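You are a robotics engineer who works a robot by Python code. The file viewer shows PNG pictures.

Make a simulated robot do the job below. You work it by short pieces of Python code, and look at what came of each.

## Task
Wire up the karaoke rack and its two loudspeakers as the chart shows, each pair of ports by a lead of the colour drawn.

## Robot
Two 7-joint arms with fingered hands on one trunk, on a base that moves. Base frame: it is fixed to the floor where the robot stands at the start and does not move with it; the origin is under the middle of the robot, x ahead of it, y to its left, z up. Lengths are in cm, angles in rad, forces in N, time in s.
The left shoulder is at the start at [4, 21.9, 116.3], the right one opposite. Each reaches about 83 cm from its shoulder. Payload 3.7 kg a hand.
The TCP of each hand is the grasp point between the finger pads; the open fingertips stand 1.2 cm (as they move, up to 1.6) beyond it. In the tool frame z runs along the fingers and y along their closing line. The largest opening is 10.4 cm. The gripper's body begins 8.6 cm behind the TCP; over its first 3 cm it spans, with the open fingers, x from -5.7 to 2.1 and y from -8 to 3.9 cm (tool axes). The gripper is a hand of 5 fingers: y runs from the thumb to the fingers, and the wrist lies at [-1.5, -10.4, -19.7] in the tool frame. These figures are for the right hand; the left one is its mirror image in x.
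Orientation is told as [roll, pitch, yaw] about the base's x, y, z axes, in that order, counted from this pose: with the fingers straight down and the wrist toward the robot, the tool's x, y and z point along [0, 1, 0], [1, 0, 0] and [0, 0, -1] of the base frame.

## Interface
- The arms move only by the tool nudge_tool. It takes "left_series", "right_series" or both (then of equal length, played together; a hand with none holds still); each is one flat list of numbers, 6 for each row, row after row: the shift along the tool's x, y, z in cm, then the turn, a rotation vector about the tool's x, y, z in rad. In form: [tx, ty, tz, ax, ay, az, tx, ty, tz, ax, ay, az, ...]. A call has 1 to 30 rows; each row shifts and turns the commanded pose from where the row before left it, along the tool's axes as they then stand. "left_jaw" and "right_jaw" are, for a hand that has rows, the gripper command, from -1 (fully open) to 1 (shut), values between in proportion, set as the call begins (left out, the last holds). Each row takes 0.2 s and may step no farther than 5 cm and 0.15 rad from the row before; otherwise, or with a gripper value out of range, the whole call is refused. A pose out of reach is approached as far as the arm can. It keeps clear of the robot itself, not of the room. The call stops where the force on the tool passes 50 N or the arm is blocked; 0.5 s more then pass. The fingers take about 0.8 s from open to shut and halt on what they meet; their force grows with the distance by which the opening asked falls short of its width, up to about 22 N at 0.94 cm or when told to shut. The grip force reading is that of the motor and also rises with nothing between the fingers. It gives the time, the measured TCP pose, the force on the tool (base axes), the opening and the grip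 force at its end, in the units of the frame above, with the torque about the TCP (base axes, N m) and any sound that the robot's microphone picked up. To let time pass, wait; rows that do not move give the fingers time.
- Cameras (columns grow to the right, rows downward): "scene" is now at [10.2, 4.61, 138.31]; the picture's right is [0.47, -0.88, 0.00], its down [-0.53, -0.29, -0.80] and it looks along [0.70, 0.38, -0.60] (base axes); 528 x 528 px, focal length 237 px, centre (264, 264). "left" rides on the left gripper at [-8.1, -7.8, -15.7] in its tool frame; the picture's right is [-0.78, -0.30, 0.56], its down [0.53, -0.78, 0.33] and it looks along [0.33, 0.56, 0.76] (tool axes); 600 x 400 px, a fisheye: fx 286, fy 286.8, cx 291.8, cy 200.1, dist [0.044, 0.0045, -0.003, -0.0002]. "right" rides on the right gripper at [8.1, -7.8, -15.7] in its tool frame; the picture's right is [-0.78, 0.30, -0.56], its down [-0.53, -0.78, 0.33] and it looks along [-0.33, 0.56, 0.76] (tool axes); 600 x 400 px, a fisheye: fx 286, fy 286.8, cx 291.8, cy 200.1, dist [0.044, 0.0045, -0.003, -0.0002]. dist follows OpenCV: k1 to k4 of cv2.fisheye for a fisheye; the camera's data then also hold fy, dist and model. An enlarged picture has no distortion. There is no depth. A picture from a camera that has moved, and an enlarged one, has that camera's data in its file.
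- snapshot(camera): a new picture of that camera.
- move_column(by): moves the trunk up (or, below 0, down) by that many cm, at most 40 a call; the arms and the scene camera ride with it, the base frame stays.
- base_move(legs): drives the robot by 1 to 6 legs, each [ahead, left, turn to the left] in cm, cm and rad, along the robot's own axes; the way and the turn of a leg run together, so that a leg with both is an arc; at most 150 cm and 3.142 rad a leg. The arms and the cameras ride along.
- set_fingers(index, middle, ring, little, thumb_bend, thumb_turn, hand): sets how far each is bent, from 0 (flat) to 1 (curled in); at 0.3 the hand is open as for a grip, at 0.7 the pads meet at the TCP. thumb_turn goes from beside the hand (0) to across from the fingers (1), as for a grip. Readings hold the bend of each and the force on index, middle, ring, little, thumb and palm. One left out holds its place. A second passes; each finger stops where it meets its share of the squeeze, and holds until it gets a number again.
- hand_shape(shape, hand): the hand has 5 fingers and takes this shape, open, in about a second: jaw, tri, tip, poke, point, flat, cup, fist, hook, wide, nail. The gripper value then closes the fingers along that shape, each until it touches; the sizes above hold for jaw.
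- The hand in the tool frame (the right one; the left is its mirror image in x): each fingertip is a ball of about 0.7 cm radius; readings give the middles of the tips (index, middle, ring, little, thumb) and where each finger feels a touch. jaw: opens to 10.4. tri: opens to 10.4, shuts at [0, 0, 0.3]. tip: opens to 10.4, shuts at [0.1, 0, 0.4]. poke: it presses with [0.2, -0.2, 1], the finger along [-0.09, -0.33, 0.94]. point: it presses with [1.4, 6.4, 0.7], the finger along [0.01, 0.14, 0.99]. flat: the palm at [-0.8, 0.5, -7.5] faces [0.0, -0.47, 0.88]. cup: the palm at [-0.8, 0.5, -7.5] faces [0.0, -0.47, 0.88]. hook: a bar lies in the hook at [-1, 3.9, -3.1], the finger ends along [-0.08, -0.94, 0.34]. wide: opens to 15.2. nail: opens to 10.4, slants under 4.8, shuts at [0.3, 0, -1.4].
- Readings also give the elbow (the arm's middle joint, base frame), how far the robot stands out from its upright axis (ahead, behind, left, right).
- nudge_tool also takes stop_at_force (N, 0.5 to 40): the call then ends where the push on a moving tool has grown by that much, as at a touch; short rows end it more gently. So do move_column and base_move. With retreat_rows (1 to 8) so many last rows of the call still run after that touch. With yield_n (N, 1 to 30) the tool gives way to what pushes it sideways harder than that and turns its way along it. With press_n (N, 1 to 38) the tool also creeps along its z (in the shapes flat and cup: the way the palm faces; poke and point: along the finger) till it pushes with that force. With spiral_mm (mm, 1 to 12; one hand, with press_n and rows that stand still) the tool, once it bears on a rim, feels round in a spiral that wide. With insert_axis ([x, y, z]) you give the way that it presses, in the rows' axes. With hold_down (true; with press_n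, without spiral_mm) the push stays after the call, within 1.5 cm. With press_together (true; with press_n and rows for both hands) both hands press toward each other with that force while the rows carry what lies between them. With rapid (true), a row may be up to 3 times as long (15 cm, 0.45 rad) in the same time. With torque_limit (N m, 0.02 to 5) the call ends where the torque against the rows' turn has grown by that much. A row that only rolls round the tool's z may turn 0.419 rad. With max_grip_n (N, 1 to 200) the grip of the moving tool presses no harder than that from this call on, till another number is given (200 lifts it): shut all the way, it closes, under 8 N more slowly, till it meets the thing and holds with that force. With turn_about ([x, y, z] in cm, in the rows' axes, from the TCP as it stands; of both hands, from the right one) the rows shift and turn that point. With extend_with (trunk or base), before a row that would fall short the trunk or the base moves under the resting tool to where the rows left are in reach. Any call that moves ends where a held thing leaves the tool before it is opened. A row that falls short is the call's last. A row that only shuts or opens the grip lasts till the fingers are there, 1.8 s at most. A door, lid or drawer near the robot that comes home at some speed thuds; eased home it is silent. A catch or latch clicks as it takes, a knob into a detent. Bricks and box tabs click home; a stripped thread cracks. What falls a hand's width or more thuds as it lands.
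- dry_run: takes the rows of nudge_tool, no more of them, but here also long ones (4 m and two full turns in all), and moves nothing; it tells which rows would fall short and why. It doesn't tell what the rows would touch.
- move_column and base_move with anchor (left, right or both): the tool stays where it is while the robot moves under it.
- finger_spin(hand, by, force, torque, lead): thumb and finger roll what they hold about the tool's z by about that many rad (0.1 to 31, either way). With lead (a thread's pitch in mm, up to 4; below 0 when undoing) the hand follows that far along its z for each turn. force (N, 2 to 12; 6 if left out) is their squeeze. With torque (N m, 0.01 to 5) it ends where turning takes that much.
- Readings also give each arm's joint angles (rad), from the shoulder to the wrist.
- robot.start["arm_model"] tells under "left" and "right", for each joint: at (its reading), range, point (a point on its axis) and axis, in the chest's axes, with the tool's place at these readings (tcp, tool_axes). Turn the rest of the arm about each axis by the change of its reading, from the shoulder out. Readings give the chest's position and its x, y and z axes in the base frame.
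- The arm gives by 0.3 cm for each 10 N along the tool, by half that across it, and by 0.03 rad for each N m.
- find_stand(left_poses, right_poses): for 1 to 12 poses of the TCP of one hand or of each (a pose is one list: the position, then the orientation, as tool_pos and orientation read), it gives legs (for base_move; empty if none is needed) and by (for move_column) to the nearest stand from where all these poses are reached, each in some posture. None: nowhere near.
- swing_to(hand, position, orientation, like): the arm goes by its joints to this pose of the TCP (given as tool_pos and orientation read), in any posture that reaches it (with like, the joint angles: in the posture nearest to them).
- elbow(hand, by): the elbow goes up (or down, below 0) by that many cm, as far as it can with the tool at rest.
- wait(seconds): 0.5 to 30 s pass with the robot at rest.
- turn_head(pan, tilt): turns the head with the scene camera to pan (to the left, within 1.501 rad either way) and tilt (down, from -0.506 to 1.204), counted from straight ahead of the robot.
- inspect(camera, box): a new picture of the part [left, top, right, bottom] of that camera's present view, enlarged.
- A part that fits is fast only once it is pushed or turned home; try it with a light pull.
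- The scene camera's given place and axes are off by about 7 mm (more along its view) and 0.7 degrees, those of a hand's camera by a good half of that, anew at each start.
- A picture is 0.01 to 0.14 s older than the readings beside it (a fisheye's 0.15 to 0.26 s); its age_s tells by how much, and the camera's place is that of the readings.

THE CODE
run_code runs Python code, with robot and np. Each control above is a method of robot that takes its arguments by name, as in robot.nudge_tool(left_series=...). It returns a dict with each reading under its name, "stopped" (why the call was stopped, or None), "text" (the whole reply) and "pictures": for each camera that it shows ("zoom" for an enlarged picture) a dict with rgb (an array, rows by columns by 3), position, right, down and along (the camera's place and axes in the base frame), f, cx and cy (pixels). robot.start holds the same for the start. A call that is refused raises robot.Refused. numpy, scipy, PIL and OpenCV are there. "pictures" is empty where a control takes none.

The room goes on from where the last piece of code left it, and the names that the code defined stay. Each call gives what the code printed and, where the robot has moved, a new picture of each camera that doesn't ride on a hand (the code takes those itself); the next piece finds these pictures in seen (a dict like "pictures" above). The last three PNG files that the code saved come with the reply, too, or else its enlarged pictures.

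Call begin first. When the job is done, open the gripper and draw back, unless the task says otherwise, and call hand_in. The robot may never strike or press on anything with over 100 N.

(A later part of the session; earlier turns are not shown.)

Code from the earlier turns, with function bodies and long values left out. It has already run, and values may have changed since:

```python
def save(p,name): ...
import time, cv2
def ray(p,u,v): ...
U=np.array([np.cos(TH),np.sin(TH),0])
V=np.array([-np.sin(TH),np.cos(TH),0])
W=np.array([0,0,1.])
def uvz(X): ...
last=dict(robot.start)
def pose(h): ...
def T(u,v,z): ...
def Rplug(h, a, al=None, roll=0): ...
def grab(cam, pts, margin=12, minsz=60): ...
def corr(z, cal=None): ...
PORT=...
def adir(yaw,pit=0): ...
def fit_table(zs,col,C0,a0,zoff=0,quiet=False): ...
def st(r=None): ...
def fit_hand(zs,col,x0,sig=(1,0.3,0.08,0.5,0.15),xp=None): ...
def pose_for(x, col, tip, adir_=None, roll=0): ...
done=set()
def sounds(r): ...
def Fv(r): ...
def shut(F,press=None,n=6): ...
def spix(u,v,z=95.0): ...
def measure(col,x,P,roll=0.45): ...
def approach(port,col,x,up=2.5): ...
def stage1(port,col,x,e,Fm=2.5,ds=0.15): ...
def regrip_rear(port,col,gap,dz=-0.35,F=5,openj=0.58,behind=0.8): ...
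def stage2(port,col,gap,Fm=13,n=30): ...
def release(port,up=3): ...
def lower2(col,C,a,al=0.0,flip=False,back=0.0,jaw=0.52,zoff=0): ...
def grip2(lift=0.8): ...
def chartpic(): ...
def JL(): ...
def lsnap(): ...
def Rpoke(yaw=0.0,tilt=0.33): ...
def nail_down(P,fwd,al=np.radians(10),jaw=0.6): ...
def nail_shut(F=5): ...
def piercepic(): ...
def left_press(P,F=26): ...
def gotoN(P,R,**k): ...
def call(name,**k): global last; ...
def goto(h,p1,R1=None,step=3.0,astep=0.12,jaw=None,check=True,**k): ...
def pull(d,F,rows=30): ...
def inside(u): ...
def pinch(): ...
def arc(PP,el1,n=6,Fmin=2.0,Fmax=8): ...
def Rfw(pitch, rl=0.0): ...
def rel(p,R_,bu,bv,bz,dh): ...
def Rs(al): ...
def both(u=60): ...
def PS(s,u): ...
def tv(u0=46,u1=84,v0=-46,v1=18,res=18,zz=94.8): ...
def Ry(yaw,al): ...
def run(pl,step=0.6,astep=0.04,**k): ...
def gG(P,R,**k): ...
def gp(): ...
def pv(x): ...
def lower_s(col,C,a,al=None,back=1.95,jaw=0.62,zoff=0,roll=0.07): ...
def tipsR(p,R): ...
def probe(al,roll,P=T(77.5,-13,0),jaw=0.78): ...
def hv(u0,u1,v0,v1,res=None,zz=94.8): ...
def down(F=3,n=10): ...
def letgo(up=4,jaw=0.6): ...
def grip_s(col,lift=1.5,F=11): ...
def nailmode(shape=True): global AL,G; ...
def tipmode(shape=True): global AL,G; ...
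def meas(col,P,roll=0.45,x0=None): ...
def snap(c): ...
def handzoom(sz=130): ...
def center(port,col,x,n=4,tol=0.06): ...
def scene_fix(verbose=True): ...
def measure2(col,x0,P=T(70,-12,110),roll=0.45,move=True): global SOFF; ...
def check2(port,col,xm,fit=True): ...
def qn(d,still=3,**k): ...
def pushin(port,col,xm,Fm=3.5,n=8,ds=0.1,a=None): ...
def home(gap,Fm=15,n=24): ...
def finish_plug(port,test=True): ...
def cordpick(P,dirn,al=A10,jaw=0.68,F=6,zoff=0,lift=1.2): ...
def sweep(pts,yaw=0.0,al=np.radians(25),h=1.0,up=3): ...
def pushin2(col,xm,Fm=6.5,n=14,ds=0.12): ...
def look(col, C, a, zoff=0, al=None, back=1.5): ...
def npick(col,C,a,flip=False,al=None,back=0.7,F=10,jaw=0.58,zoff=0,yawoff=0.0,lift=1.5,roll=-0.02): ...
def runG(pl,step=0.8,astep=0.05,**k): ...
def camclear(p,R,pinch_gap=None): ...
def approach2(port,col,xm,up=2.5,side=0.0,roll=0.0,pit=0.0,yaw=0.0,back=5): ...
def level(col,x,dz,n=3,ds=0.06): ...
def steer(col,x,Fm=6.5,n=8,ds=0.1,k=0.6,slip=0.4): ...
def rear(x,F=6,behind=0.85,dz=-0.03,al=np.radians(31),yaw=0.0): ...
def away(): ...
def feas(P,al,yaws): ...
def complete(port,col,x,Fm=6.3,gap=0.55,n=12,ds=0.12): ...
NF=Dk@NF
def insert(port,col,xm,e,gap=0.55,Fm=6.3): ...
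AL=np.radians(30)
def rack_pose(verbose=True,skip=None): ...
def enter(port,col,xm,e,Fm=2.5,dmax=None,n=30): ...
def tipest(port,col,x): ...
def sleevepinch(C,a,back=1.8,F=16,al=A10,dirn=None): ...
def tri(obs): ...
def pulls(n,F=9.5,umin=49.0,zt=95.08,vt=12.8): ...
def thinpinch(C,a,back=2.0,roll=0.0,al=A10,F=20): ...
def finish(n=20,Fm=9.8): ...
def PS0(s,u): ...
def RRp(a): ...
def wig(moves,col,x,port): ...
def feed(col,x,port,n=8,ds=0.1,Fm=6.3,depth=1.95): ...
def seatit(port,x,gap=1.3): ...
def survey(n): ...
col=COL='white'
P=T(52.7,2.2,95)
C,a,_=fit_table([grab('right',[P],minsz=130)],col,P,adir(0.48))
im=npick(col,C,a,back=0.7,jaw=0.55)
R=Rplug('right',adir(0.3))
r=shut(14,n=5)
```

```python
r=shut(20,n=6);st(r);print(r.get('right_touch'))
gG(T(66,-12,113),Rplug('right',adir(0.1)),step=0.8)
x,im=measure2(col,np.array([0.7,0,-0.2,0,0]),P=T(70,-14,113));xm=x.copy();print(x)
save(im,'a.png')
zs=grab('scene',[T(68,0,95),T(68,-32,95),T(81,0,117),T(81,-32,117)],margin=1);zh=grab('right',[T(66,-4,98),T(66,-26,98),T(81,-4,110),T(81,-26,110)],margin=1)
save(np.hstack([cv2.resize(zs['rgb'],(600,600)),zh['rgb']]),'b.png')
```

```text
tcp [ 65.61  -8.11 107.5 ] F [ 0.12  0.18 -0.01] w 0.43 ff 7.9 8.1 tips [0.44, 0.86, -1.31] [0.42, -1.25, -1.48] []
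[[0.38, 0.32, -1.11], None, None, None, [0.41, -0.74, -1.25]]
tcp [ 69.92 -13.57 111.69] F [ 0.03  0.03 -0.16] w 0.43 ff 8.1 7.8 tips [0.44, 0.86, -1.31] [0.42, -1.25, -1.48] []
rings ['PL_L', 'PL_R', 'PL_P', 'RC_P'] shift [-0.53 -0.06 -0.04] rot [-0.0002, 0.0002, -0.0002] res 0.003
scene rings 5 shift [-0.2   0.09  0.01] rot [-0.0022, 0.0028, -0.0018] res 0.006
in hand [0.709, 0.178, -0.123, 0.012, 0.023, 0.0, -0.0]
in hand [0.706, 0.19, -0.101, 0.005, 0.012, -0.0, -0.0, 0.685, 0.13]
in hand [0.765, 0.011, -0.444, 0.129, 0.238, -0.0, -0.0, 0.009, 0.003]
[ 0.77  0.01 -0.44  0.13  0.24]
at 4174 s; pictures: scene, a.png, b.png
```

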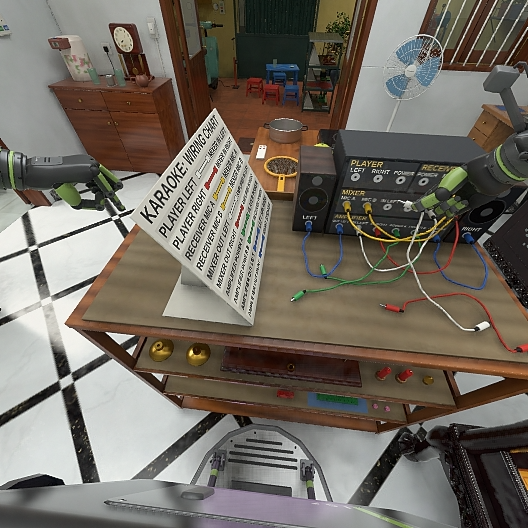

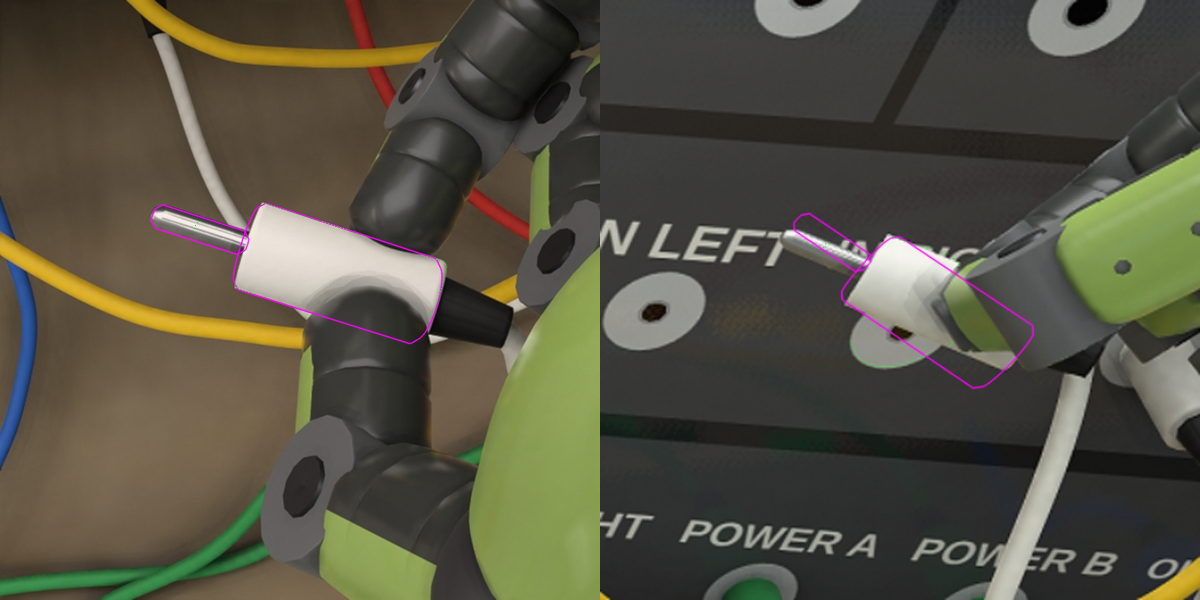

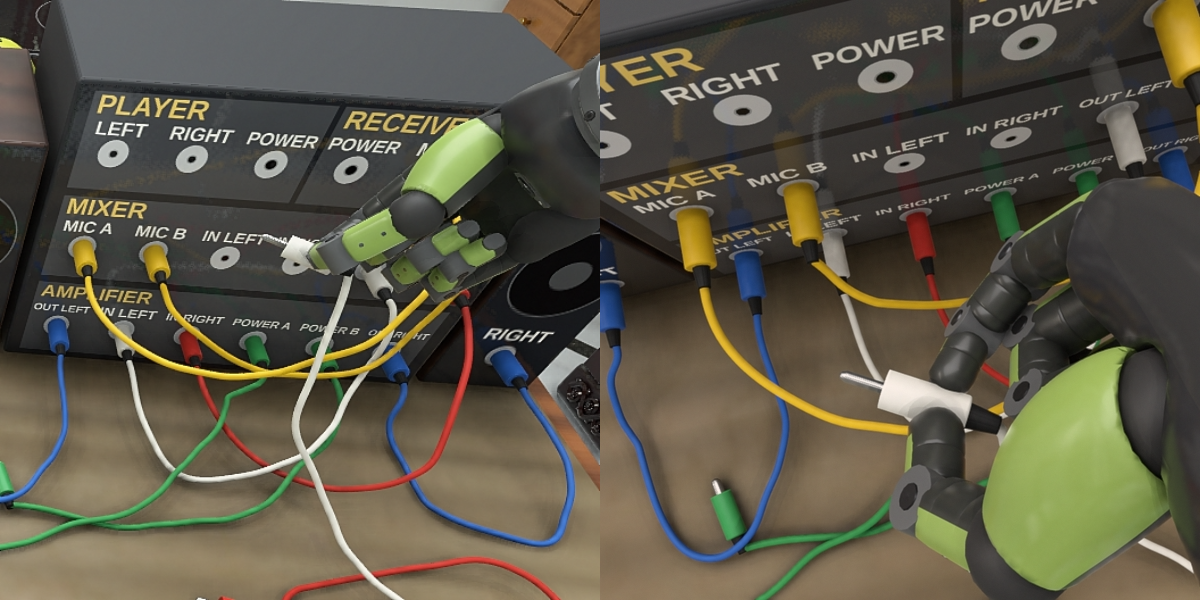

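```python
def tripoly(z1,pl1,z2,pl2,s1=1.0,s2=1.0):
    pl2=np.array(pl2,float);t=np.linspace(0,len(pl2)-1,80);q2=np.c_[np.interp(t,range(len(pl2)),pl2[:,0]),np.interp(t,range(len(pl2)),pl2[:,1])]
    out=[]
    for p in pl1:
        o1,d1=ray(corr(z1),p[0]*s1,p[1]*s1);best=None
        for q in q2:
            o2,d2=ray(corr(z2),q[0]*s2,q[1]*s2);n=np.cross(d1,d2);n/=np.linalg.norm(n);e=abs((o2-o1)@n)
            if best is None or e<best[0]: best=(e,q)
        out.append((np.round(uvz(tri([(z1,(p[0]*s1,p[1]*s1)),(z2,(best[1][0]*s2,best[1][1]*s2))])),1),round(best[0],2)))
    return out
print(tripoly(zh,[(130,345),(170,385),(230,417),(300,430)],zs,[(85,275),(100,315),(130,350),(180,372),(230,377),(280,370),(330,355),(420,295)],s2=528/600))
print(tripoly(zh,[(240,282),(280,300),(320,304),(360,302)],zs,[(165,285),(185,322),(220,352),(265,367),(310,372),(360,366),(400,350),(450,310)],s2=528/600))
x,im=measure2(col,np.array([0.7,0.1,-0.2,0,0]),P=T(70,-14,115.2));xm=x.copy();print(x)
save(im,'a.png')
```

```text
[(array([ 75.1,  -4.9, 104.7]), np.float64(0.1)), (array([ 73. ,  -6.2, 104.1]), np.float64(0.1)), (array([ 71. ,  -8.5, 103.8]), np.float64(0.05)), (array([ 69.7, -11.5, 104.2]), np.float64(0.11))]
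[(array([ 76.8, -10.4, 104.5]), np.float64(0.05)), (array([ 75.8, -11.8, 103.1]), np.float64(0.05)), (array([ 75.4, -13.6, 102. ]), np.float64(0.03)), (array([ 75.1, -15.6, 101.3]), np.float64(0.0))]
tcp [ 69.9  -13.43 113.58] F [ 0.12 -0.26 -0.02] w 0.43 ff 8.0 7.8 tips [0.44, 0.86, -1.31] [0.42, -1.25, -1.48] []
rings ['PL_L', 'PL_R', 'PL_P', 'RC_P', 'MX_IL', 'MX_IR'] shift [-0.39 -0.04  0.01] rot [-0.0003, -0.0003, -0.0006] res 0.003
scene rings 6 shift [-0.22  0.11  0.01] rot [-0.0026, 0.0027, -0.0019] res 0.006
in hand [0.716, 0.179, -0.087, 0.017, 0.043, 0.0, -0.0]
in hand [0.717, 0.088, -0.279, 0.029, 0.054, -0.0, -0.0, -0.023, 0.021]
in hand [0.717, 0.099, -0.256, 0.03, 0.055, 0.0, -0.0, -0.003, -0.0]
[ 0.72  0.1  -0.26  0.03  0.06]
at 4176 s; pictures: scene, a.png
```

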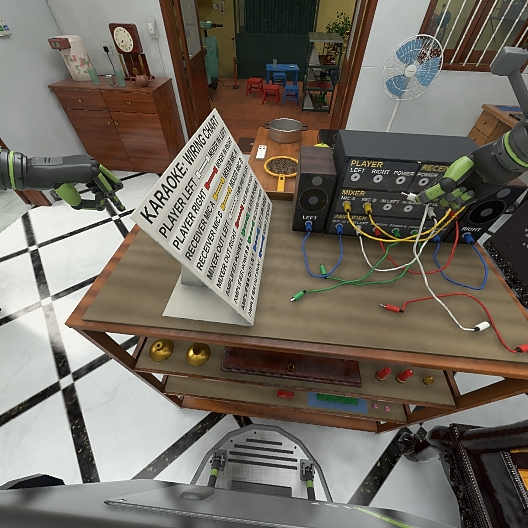

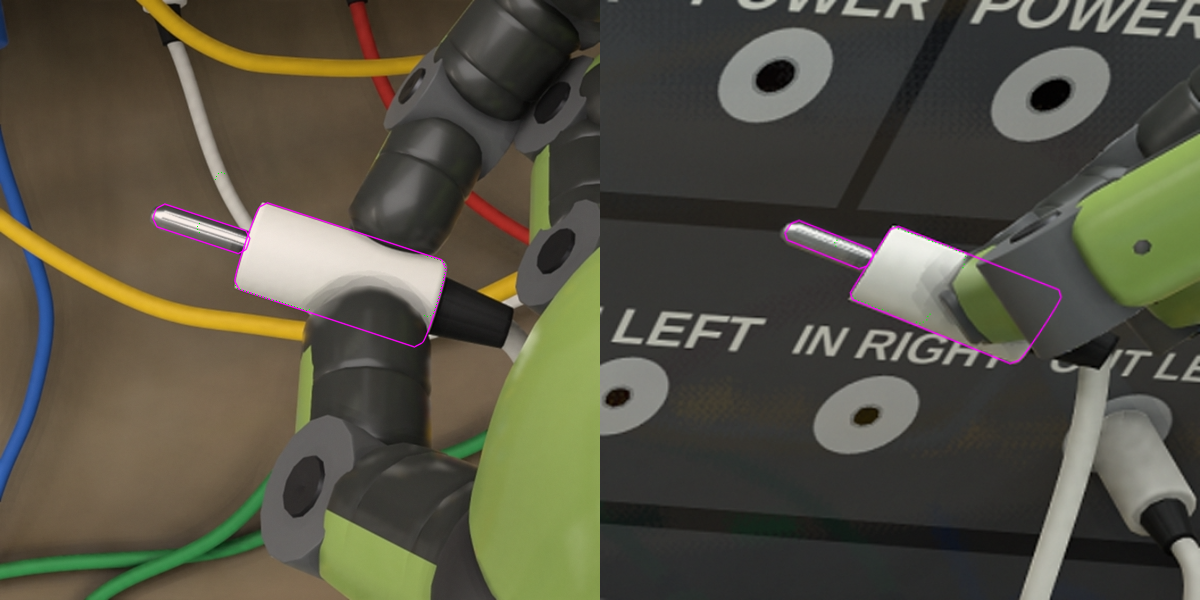

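```python
n='MX_IL'
p1,R=pose_for(xm,col,PORT[n]-NF*4.5+3*W,NF);gG(T(71,-14.6,112),R,step=0.8)
x,e=approach2(n,col,xm,up=2.5,back=4)
save(np.hstack([handzoom(160)['rgb'],cv2.resize(grab('scene',[T(68,0,95),T(68,-32,95),T(81,0,117),T(81,-32,117)],margin=1)['rgb'],(600,600))]),'a.png')
```

```text
camera to face with pin 60% in: 1.89
tip-port [-0.72 -0.05  0.03] dir [-0.04  0.  ] dx [-0.02  0.02 -0.04]
q [1.929, 0.51, -2.1, 1.578, -1.939, 1.614, -0.333] elbow [ 48.9  -25.14 130.06]
tcp [ 77.05 -14.89 104.14] F [0.48 0.02 0.15] w 0.47 ff 9.4 9.4 tips [0.39, 0.82, -1.42] [0.42, -1.25, -1.48] []
at 4183 s; pictures: scene, a.png
```

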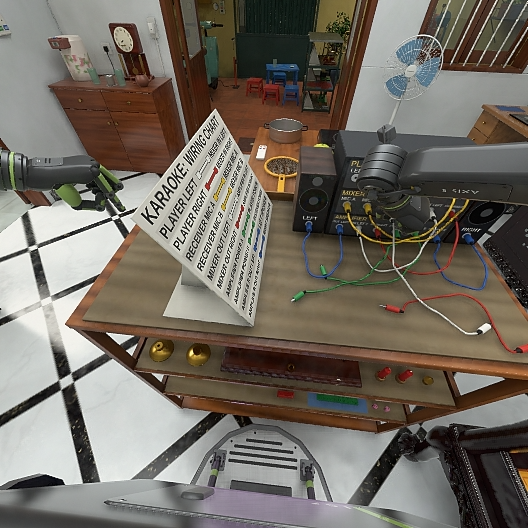

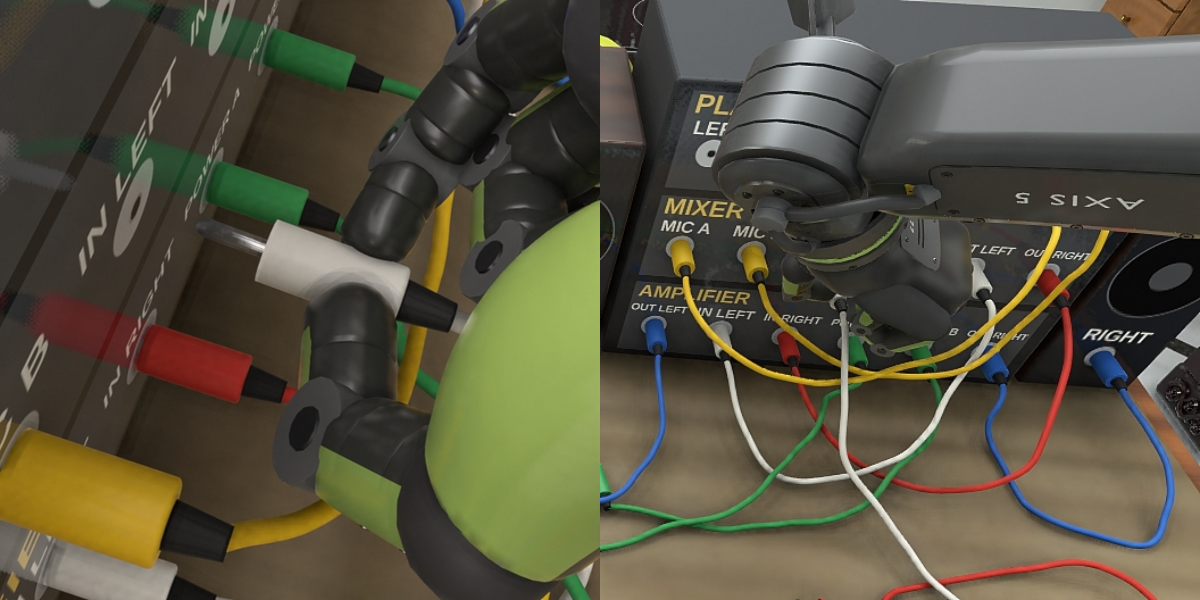

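```python
x,e=enter(n,col,xm,e,Fm=2.2)
xf,im=fit_hand([handzoom(115)],col,x,sig=(0.5,0.3,0.03,0.4,0.1));save(im,'a.png')
```

```text
F [0.21 0.21 0.01] w 0.47 9.4 [] tip-port [-0.41 -0.05  0.18] dir [-0.04  0.  ] dx [-0.03  0.02 -0.04]
F [-0.25  0.04 -0.05] w 0.47 9.4 [] tip-port [-0.17  0.02 -0.01] dir [-0.05  0.  ] dx [-0.03  0.01 -0.04]
F [-0.21  0.16 -0.26] w 0.46 9.4 [] tip-port [-0.05  0.11 -0.03] dir [-0.04  0.  ] dx [-0.02  0.01 -0.04]
F [-0.3   0.48 -0.15] w 0.43 9.2 [] tip-port [ 0.07  0.08 -0.11] dir [0.02 0.01] dx [0.01 0.04 0.02]
F [ 0.1  -0.01 -0.23] w 0.43 9.3 [] tip-port [ 0.08 -0.08 -0.  ] dir [0.02 0.  ] dx [0.01 0.03 0.02]
F [ 0.03  0.   -0.33] w 0.43 9.3 [] tip-port [ 0.27  0.15 -0.08] dir [0.02 0.  ] dx [0.01 0.04 0.02]
F [ 0.28  0.13 -0.14] w 0.43 9.3 [] tip-port [ 0.25 -0.03  0.06] dir [0.02 0.  ] dx [0.   0.03 0.02]
F [0.03 0.14 0.12] w 0.42 8.8 [] tip-port [0.54 0.11 0.03] dir [0.02 0.  ] dx [0.01 0.04 0.03]
F [ 0.07  0.08 -0.17] w 0.43 8.6 [] tip-port [ 0.68 -0.1  -0.06] dir [-0.05  0.  ] dx [-0.02  0.   -0.04]
F [-0.27  0.19 -0.25] w 0.43 8.7 [] tip-port [ 0.72 -0.16  0.01] dir [-0.03  0.  ] dx [-0.02  0.   -0.03]
F [-1.05  0.32  0.03] w 0.43 8.6 [] tip-port [0.74 0.01 0.01] dir [-0.01  0.  ] dx [-0.04  0.02 -0.01]
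F [-3.11  0.87 -0.11] w 0.4 17.5 [] tip-port [ 0.85  0.05 -0.07] dir [-0.04 -0.  ] dx [-0.06  0.   -0.04]
in hand [0.647, 0.094, -0.283, -0.018, 0.03, 0.0, -0.0]
at 4194 s; pictures: scene, a.png
```

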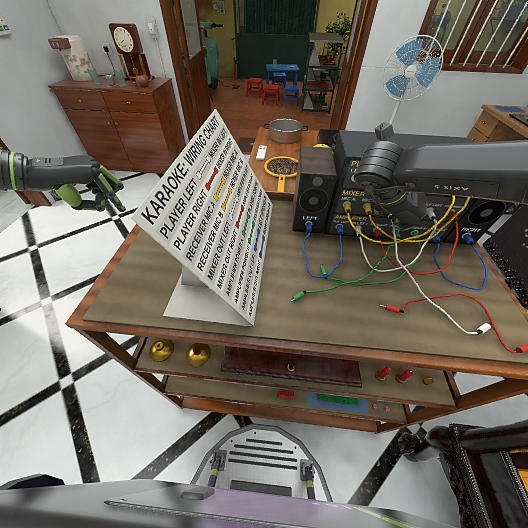

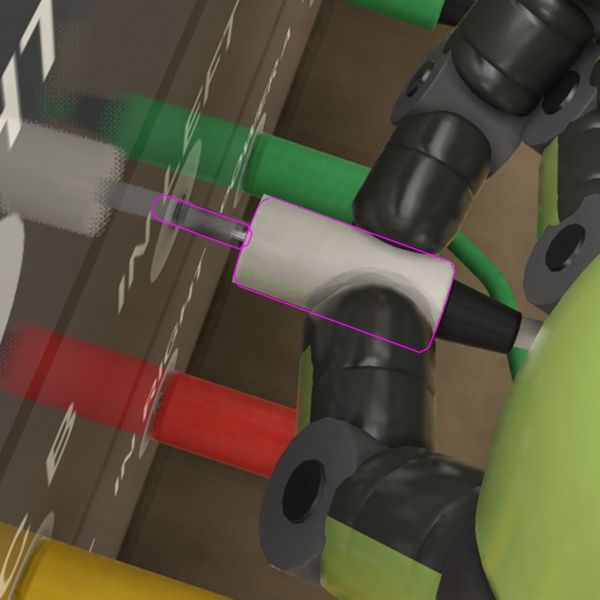

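```python
x,im=steer(col,xf,Fm=6.3,n=12,ds=0.12,k=0.3,slip=0.3);save(im,'a.png');print(tipest(n,col,x))
```

```text
F [-2.52 -0.16 -0.63] w 0.38 17.6 [] [ 0.68  0.08 -0.28  0.01  0.03] dir [-0.02 -0.02] cam 1.6
F [-2.49 -0.03 -0.58] w 0.37 17.5 [] [ 0.66  0.12 -0.32  0.03 -0.02] dir [-0.   -0.07] cam 1.6
F [-3.61  0.75 -0.61] w 0.37 17.6 [] [ 0.66  0.08 -0.31  0.01 -0.  ] dir [-0.02 -0.05] cam 1.4
F [-5.03 -0.03  0.  ] w 0.35 17.6 [] [ 0.64  0.07 -0.3   0.01  0.02] dir [-0.02 -0.03] cam 1.3
F [-5.87  0.46  0.28] w 0.35 17.9 [] [ 0.58  0.14 -0.36  0.06 -0.05] dir [ 0.03 -0.1 ] cam 1.2
F [-8.1   0.03  0.75] w 0.37 18.2 [] [ 0.53  0.09 -0.35  0.02 -0.04] dir [-0.01 -0.09] cam 1.3
[ 1.23 -0.15 -0.43]
at 4200 s; pictures: scene, a.png
```

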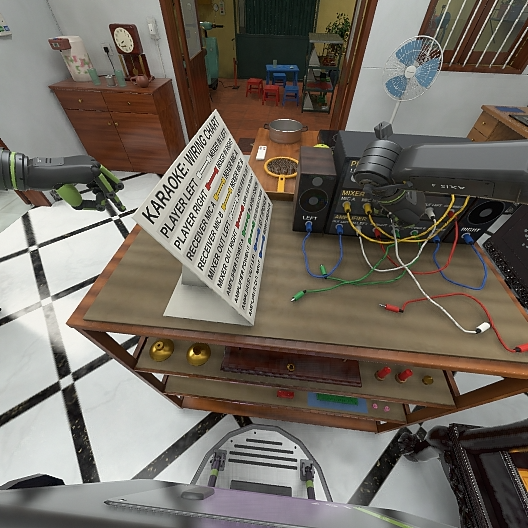

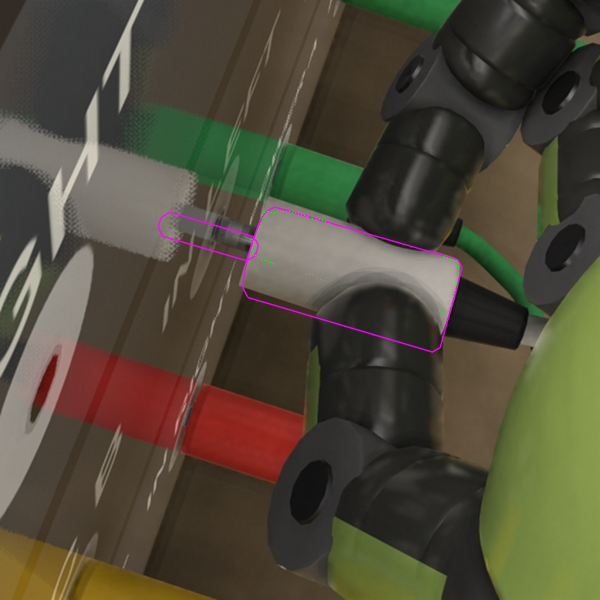

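```python
for i in range(6):
    F=Fv(last);r=qn([0.12,np.clip(F[1]*0.05,-.1,.1),np.clip(F[2]*0.05,-.1,.1)]);F=Fv(r)
    print(F,r['right_gripper_width'],r['right_finger forces'][0],sounds(r),round(camclear(*pose('right')),2))
    if sounds(r) or r['stopped'] or F[0]<-13: break
save(handzoom(115)['rgb'],'a.png')
```

```text
[-9.27 -0.23 -0.12] 0.38 18.0 [] 1.08
[-9.74 -0.48  0.26] 0.38 18.0 [] 1.09
[-9.59 -0.44  0.28] 0.38 18.2 [] 0.99
[-8.67  0.32  0.65] 0.37 18.4 ['heard: snap'] 0.75
at 4203 s; pictures: scene, a.png
```

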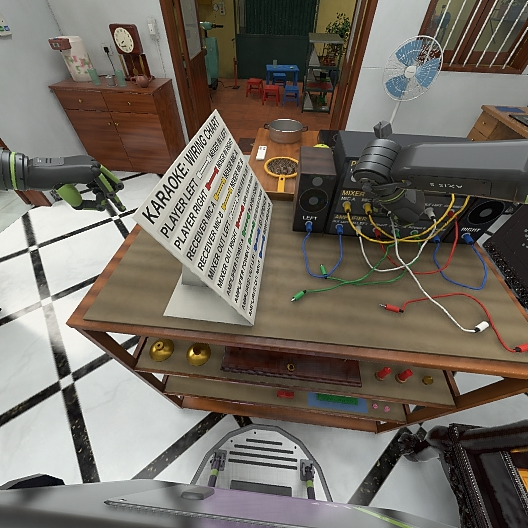

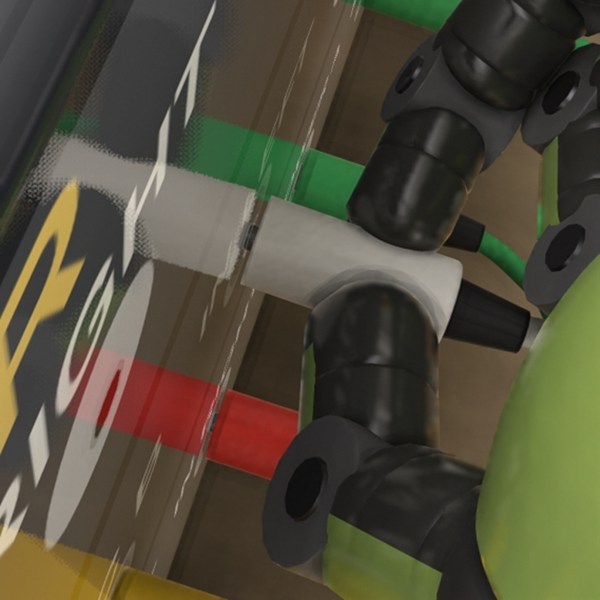

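```python
z=finish_plug(n);save(z['rgb'],'a.png');qn([-2,0,2]);away();save(tv(),'t.png');print(done)
```

```text
home F [-9.11  0.55  0.76] []
pull [2.54 0.93 2.37] []
{'RC_A', 'MX_B', 'AM_IR', 'AM_IL', 'AM_PA', 'AM_OL', 'MX_A', 'MX_IL', 'SP_R', 'MX_OR', 'SP_L', 'AM_PB', 'RC_B', 'MX_OL', 'AM_OR'}
at 4217 s; pictures: scene, a.png, t.png
```

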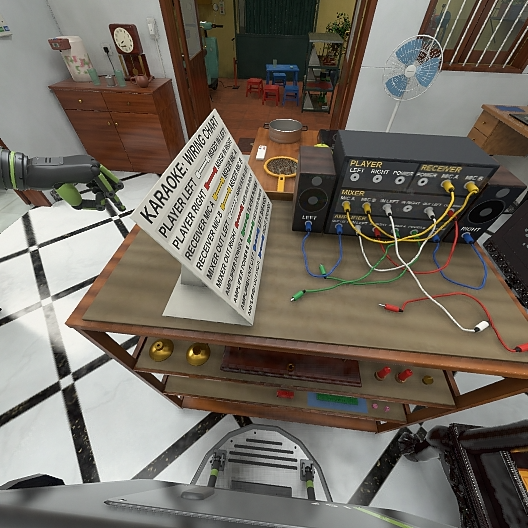

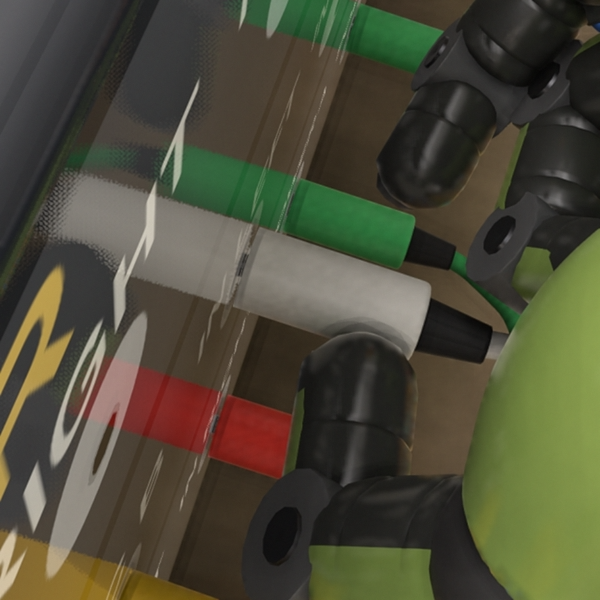

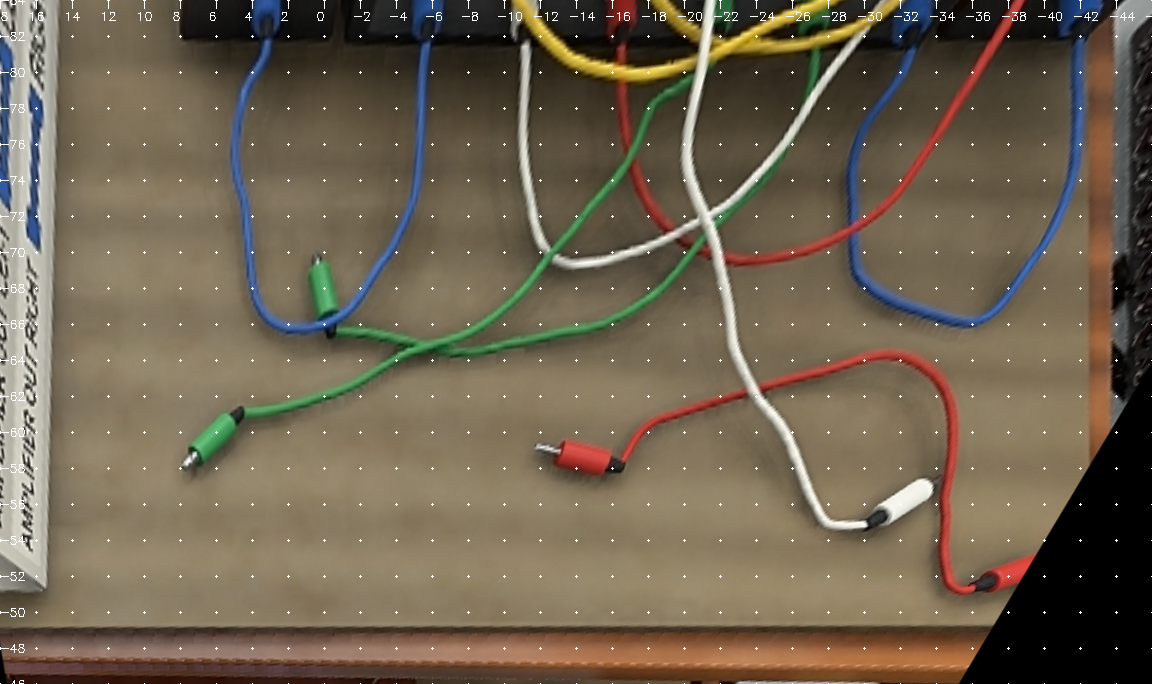

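```python
runG([(T(58,-28,112),Ry(0,0.5)),(T(56,-30,105),Ry(-1.0,AL))],step=1.5,astep=0.1)
P=T(56.3,-32.4,95);C,a,_=fit_table([grab('right',[P],minsz=130)],col,P,adir(-1.0));print(uvz(C),a@U,a@V)
im=npick(col,C,a,back=0.7,jaw=0.56);save(im,'a.png')
```

```text
[ 57.76 -28.1  112.1 ] [-0.1   0.44  0.1 ] 0.0 []
[ 55.9  -29.91 105.12] [ 0.36  0.22 -0.1 ] 0.0 []
white C [ 55.96 -31.81  95.  ] yaw -1.043 medres 0.016
[ 55.96 -31.81  95.  ] 0.5036570320786262 -0.8639036948860386
white C [ 55.84 -31.75  95.  ] yaw -0.994 medres 0.009
white C [ 55.95 -31.88  95.  ] yaw -1.006 medres 0.011
down [95.15 95.17] [0.0, 0.0, 0.1, 0.0, 3.8, 0.1]
tcp [ 55.45 -31.59  93.75] F [1.27 0.35 4.1 ] w 0.74 ff 4.3 7.2 tips [0.38, 0.88, -1.36] [0.47, -1.29, -1.65] []
tcp [ 55.41 -31.6   93.76] F [0.91 0.31 4.44] w 0.56 ff 10.1 11.1 tips [0.44, 0.84, -1.39] [0.47, -1.29, -1.65] []
[[0.45, 0.42, -1.21], None, None, None, [0.43, -0.83, -1.15]]
tcp [ 55.35 -31.85  94.98] F [ 0.12  0.06 -0.43] w 0.57 ff 3.7 3.9 tips [0.34, 0.84, -1.34] [0.28, -1.33, -1.44] []
[[0.27, 0.44, -1.21], None, None, None, [0.27, -0.67, -1.31]]
at 4235 s; pictures: scene, a.png
```

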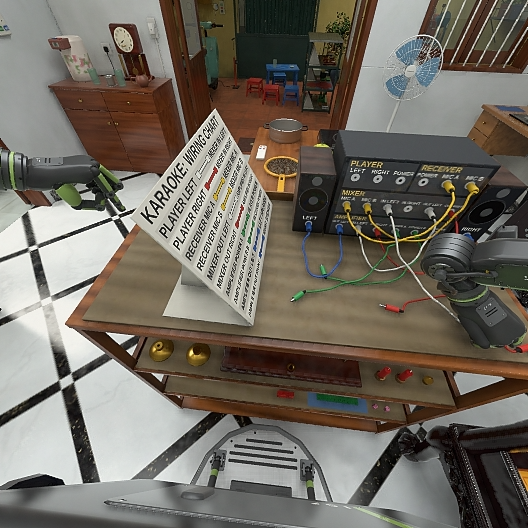

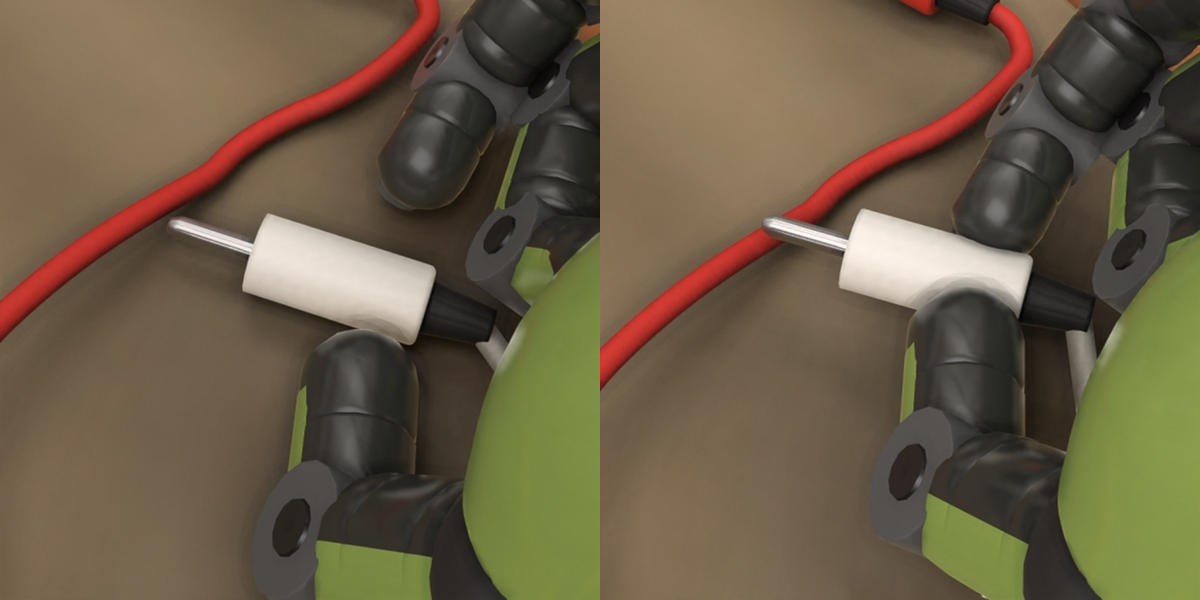

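```python
r=shut(20,n=6);st(r)
r=runG([(T(56,-30,101),Ry(-0.9,AL)),(T(59,-24,110),Ry(-0.3,AL)),(T(65,-16,115),Ry(0.1,AL))],step=0.7)
x,im=measure2(col,np.array([0.75,0.1,-0.25,0,0]),P=T(70,-14,115.2));xm=x.copy();print(x)
save(im,'a.png')
save(grab('scene',[T(62,0,95),T(62,-32,95),T(81,0,117),T(81,-32,117)],margin=1)['rgb'],'b.png')
```

```text
tcp [ 55.35 -31.84  94.97] F [0.11 0.   0.07] w 0.44 ff 8.2 8.1 tips [0.44, 0.81, -1.27] [0.28, -1.33, -1.44] []
[ 55.76 -29.86 101.11] [ 0.07  0.29 -0.9 ] 8.1 []
[ 59.1  -23.87 109.99] [-0.36 -0.22  0.1 ] 8.0 []
[ 65.12 -16.   115.06] [0.51 0.39 1.2 ] 8.1 []
tcp [ 69.89 -13.67 113.98] F [-0.13 -0.19  0.11] w 0.44 ff 8.0 7.8 tips [0.44, 0.81, -1.27] [0.43, -1.29, -1.52] []
rings ['PL_L', 'PL_R', 'PL_P', 'RC_P', 'MX_IR'] shift [-0.36 -0.13 -0.02] rot [-0.0015, -0.0006, 0.0008] res 0.003
scene rings 5 shift [-0.21  0.11  0.02] rot [-0.0026, 0.0029, -0.002] res 0.007
in hand [0.865, 0.119, -0.222, 0.04, 0.047, 0.0, 0.0]
in hand [0.868, 0.098, -0.265, 0.042, 0.05, -0.0, -0.0, -0.035, 0.038]
in hand [0.864, 0.12, -0.222, 0.04, 0.05, 0.0, -0.0, -0.006, -0.001]
[ 0.86  0.12 -0.22  0.04  0.05]
at 4250 s; pictures: scene, a.png, b.png
```

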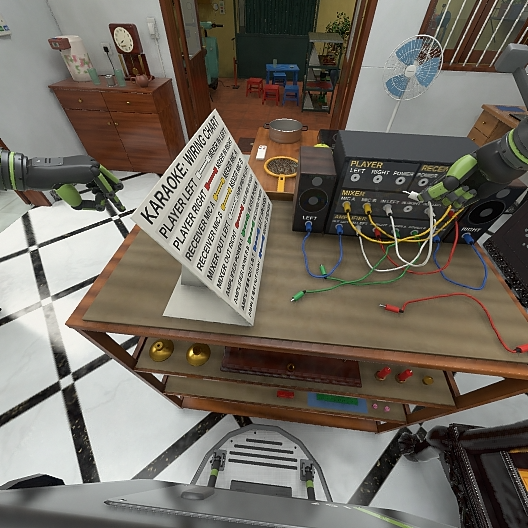

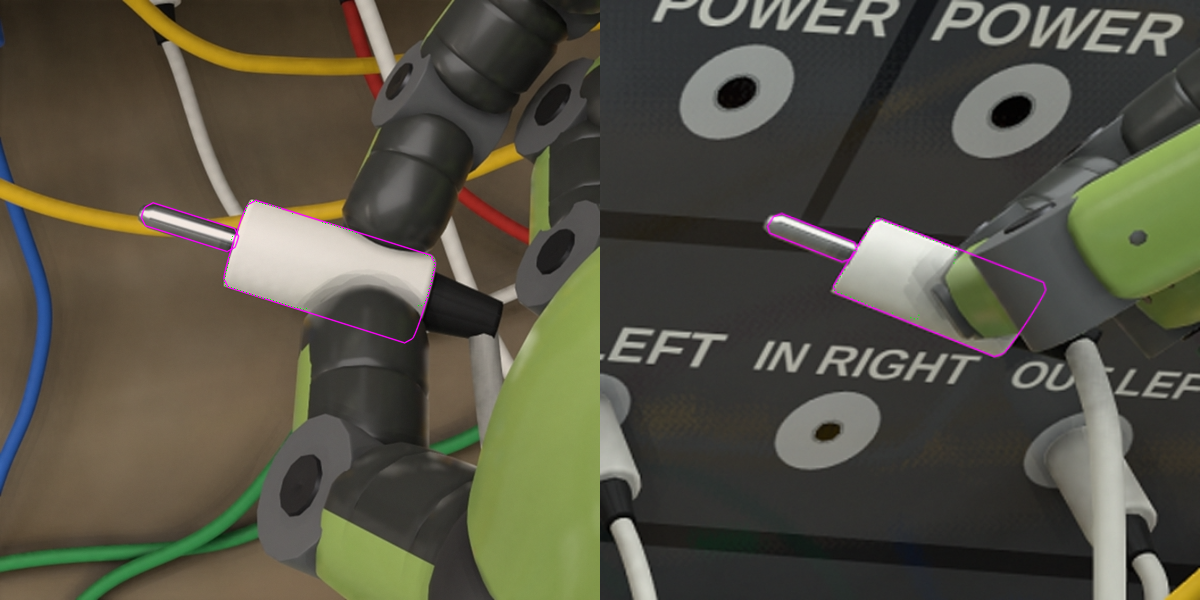

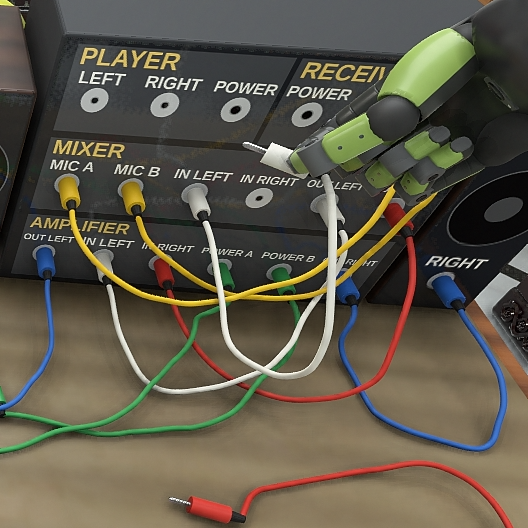

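```python
n='PL_L';print(uvz(PORT[n]))
p1,R=pose_for(xm,col,PORT[n]-NF*4.5+3*W,NF);gG(T(69,-8,116),R,step=0.6);gG(T(71,-4.6,115),R,step=0.6)
x,e=approach2(n,col,xm,up=1.5,back=4)
save(np.hstack([handzoom(160)['rgb'],cv2.resize(grab('scene',[T(62,4,95),T(62,-32,95),T(81,4,117),T(81,-32,117)],margin=1)['rgb'],(600,600))]),'a.png')
```

```text
[ 80.88  -4.55 112.34]
camera to face with pin 60% in: 2.06
tip-port [-0.65  0.    0.08] dir [-0.01 -0.01] dx [ 0.    0.02 -0.01]
q [2.075, 0.227, -2.096, 1.412, -1.681, 1.693, -0.342] elbow [ 49.42 -16.72 135.26]
tcp [ 77.03  -4.91 111.39] F [ 0.12  0.04 -0.25] w 0.44 ff 8.0 7.8 tips [0.44, 0.81, -1.27] [0.43, -1.29, -1.52] []
at 4259 s; pictures: scene, a.png
```

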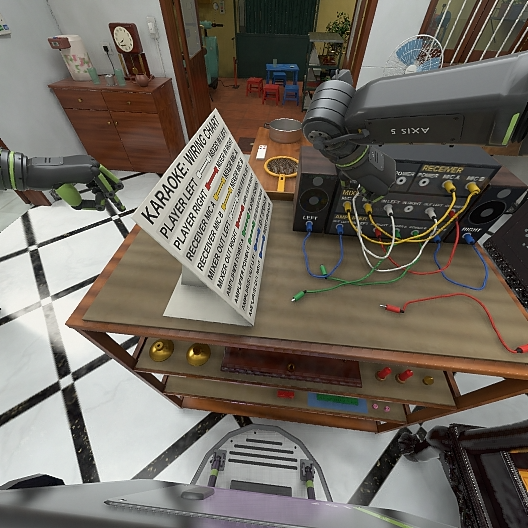

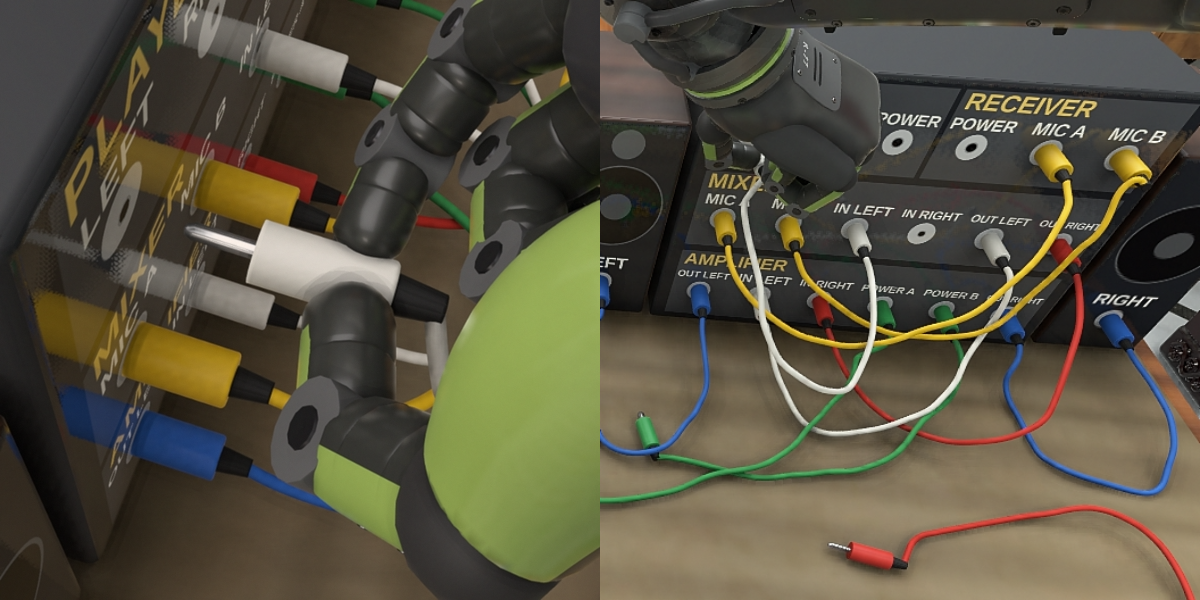

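```python
x,e=enter(n,col,xm,e,Fm=2.2)
xf,im0=fit_hand([handzoom(115)],col,x,sig=(0.5,0.3,0.03,0.4,0.1))
im=im0
if not last['stopped'] and e[0]>0.5:
    x,im=steer(col,xf,Fm=6.3,n=12,ds=0.12,k=0.3,slip=0.3);print(tipest(n,col,x))
save(np.hstack([im0,im]),'a.png')
```

```text
F [ 0.14 -0.02 -0.26] w 0.44 7.8 [] tip-port [-0.3  -0.05  0.15] dir [-0.01 -0.01] dx [ 0.01  0.02 -0.02]
F [ 0.11  0.13 -0.18] w 0.44 7.9 [] tip-port [-0.25 -0.08 -0.21] dir [-0.01 -0.01] dx [ 0.    0.02 -0.01]
F [0.11 0.06 0.12] w 0.44 7.9 [] tip-port [-0.06 -0.07  0.06] dir [-0.01 -0.01] dx [ 0.01  0.02 -0.01]
F [-0.27 -0.21 -0.13] w 0.44 7.8 [] tip-port [-0.05  0.13  0.  ] dir [-0.01 -0.01] dx [ 0.01  0.03 -0.02]
F [ 0.03 -0.07 -0.08] w 0.44 7.9 [] tip-port [0.03 0.03 0.05] dir [ 0.01 -0.01] dx [ 0.01  0.03 -0.  ]
F [-0.15  0.03 -0.07] w 0.44 7.9 [] tip-port [0.21 0.07 0.08] dir [-0.01 -0.01] dx [ 0.01  0.02 -0.02]
F [-0.28  0.2  -0.35] w 0.44 7.9 [] tip-port [ 0.34  0.09 -0.01] dir [-0.02 -0.01] dx [ 0.    0.02 -0.02]
F [0.22 0.12 0.29] w 0.44 7.9 [] tip-port [0.44 0.06 0.05] dir [ 0.01 -0.01] dx [0.   0.03 0.  ]
F [0.07 0.14 0.13] w 0.44 7.8 [] tip-port [ 0.58 -0.05  0.06] dir [-0.01 -0.01] dx [ 0.    0.02 -0.01]
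F [-0.5  -0.33 -0.16] w 0.44 8.1 [] tip-port [0.64 0.05 0.09] dir [-0.01 -0.01] dx [ 0.    0.03 -0.02]
F [-0.47 -0.67  0.  ] w 0.44 8.4 [] tip-port [ 0.9  -0.01  0.04] dir [-0.01 -0.01] dx [ 0.01  0.03 -0.02]
F [-1.52 -0.44 -0.13] w 0.44 8.6 [] tip-port [0.94 0.08 0.07] dir [-0.02 -0.01] dx [ 0.01  0.01 -0.03]
F [-2.15  0.04  0.01] w 0.36 11.0 [] tip-port [1.22 0.06 0.03] dir [-0.02 -0.01] dx [ 0.01 -0.01 -0.03]
F [-2.08  0.16 -0.58] w 0.33 13.5 [] tip-port [ 1.2   0.04 -0.11] dir [-0.02 -0.01] dx [-0.06  0.   -0.02]
F [-1.35 -0.35 -0.19] w 0.35 10.0 [] tip-port [ 1.31 -0.05  0.09] dir [-0.04 -0.01] dx [-0.12  0.   -0.05]
in hand [0.719, 0.091, -0.285, -0.038, 0.001, 0.0, -0.0]
F [-2.02  0.76  0.05] w 0.39 8.9 [] [ 0.69  0.12 -0.29 -0.03 -0.01] dir [-0.06 -0.06] cam 1.4
F [-2.08  1.04  0.3 ] w 0.33 15.5 [] [ 0.66  0.14 -0.3  -0.01 -0.02] dir [-0.04 -0.07] cam 1.3
F [-4.66  2.14  0.05] w 0.31 17.4 [] [ 0.68  0.13 -0.31 -0.01 -0.01] dir [-0.04 -0.07] cam 1.3
F [-6.7   1.12  0.17] w 0.33 17.8 [] [ 0.61  0.13 -0.31 -0.01 -0.02] dir [-0.05 -0.08] cam 1.2
[ 1.33 -0.25 -0.4 ]
at 4279 s; pictures: scene, a.png
```

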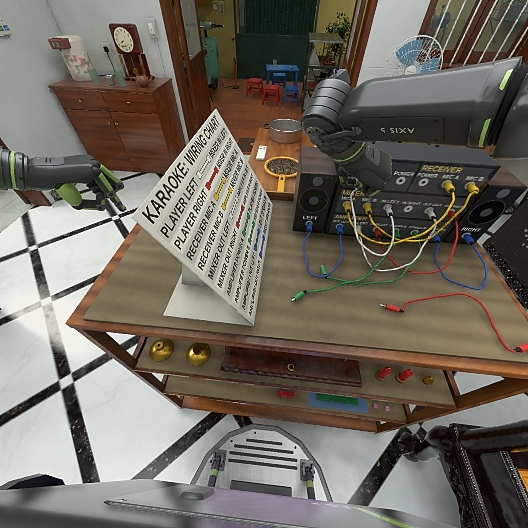

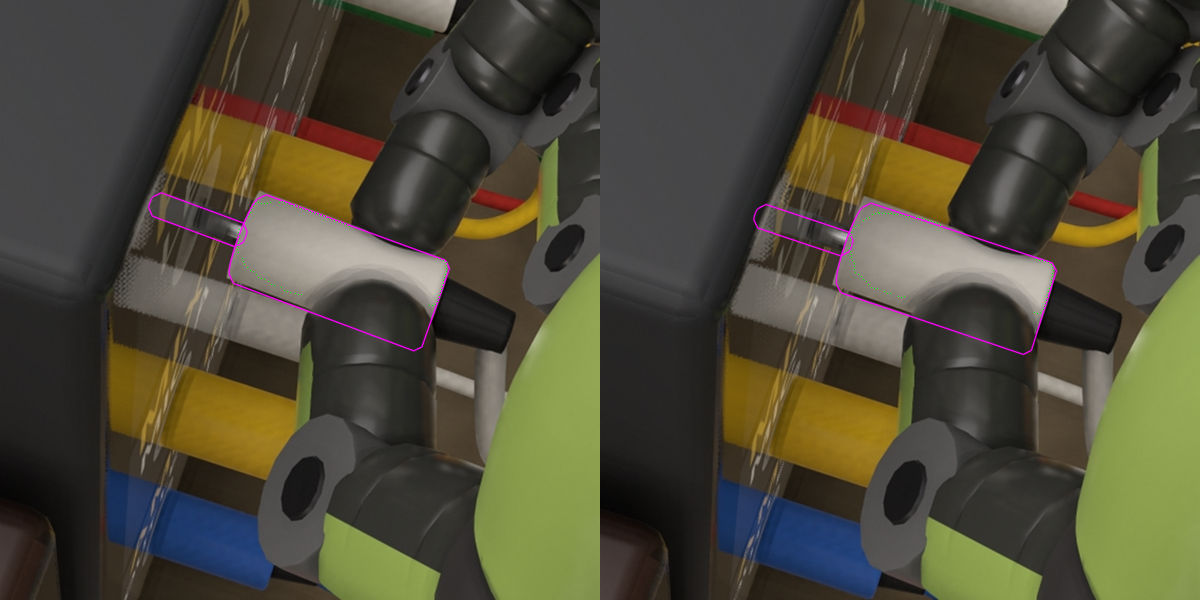

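```python
def pushsnap(nn=9,Fm=13):
    for i in range(nn):
        F=Fv(last);r=qn([0.12,np.clip(F[1]*0.05,-.1,.1),np.clip(F[2]*0.05,-.1,.1)]);F=Fv(r)
        print(F,r['right_gripper_width'],r['right_finger forces'][0],sounds(r),round(camclear(*pose('right')),2))
        if sounds(r) or r['stopped'] or F[0]<-Fm or r['right_finger forces'][0]<3: break
    return any('snap' in s for s in sounds(r))
ok=pushsnap();z=handzoom(115)
if ok:
    z2=finish_plug(n);qn([-2,0,2]);away();save(tv(),'t.png');save(np.hstack([z['rgb'],z2['rgb']]),'a.png')
else: save(z['rgb'],'a.png')
```

```text
[-7.99  0.93  0.39] 0.33 17.7 [] 1.04
[-8.9  -0.07  0.18] 0.33 18.1 [] 1.01
[-10.51  -0.74   0.35] 0.33 18.9 [] 0.96
[-10.99  -0.54  -0.09] 0.33 19.0 [] 0.91
[-8.36 -0.49  0.43] 0.33 18.7 ['heard: snap'] 0.7
home F [-8.36 -0.42  0.25] []
pull [ 2.12 -0.39  0.12] ['heard: pop']
at 4300 s; pictures: scene, t.png, a.png
```

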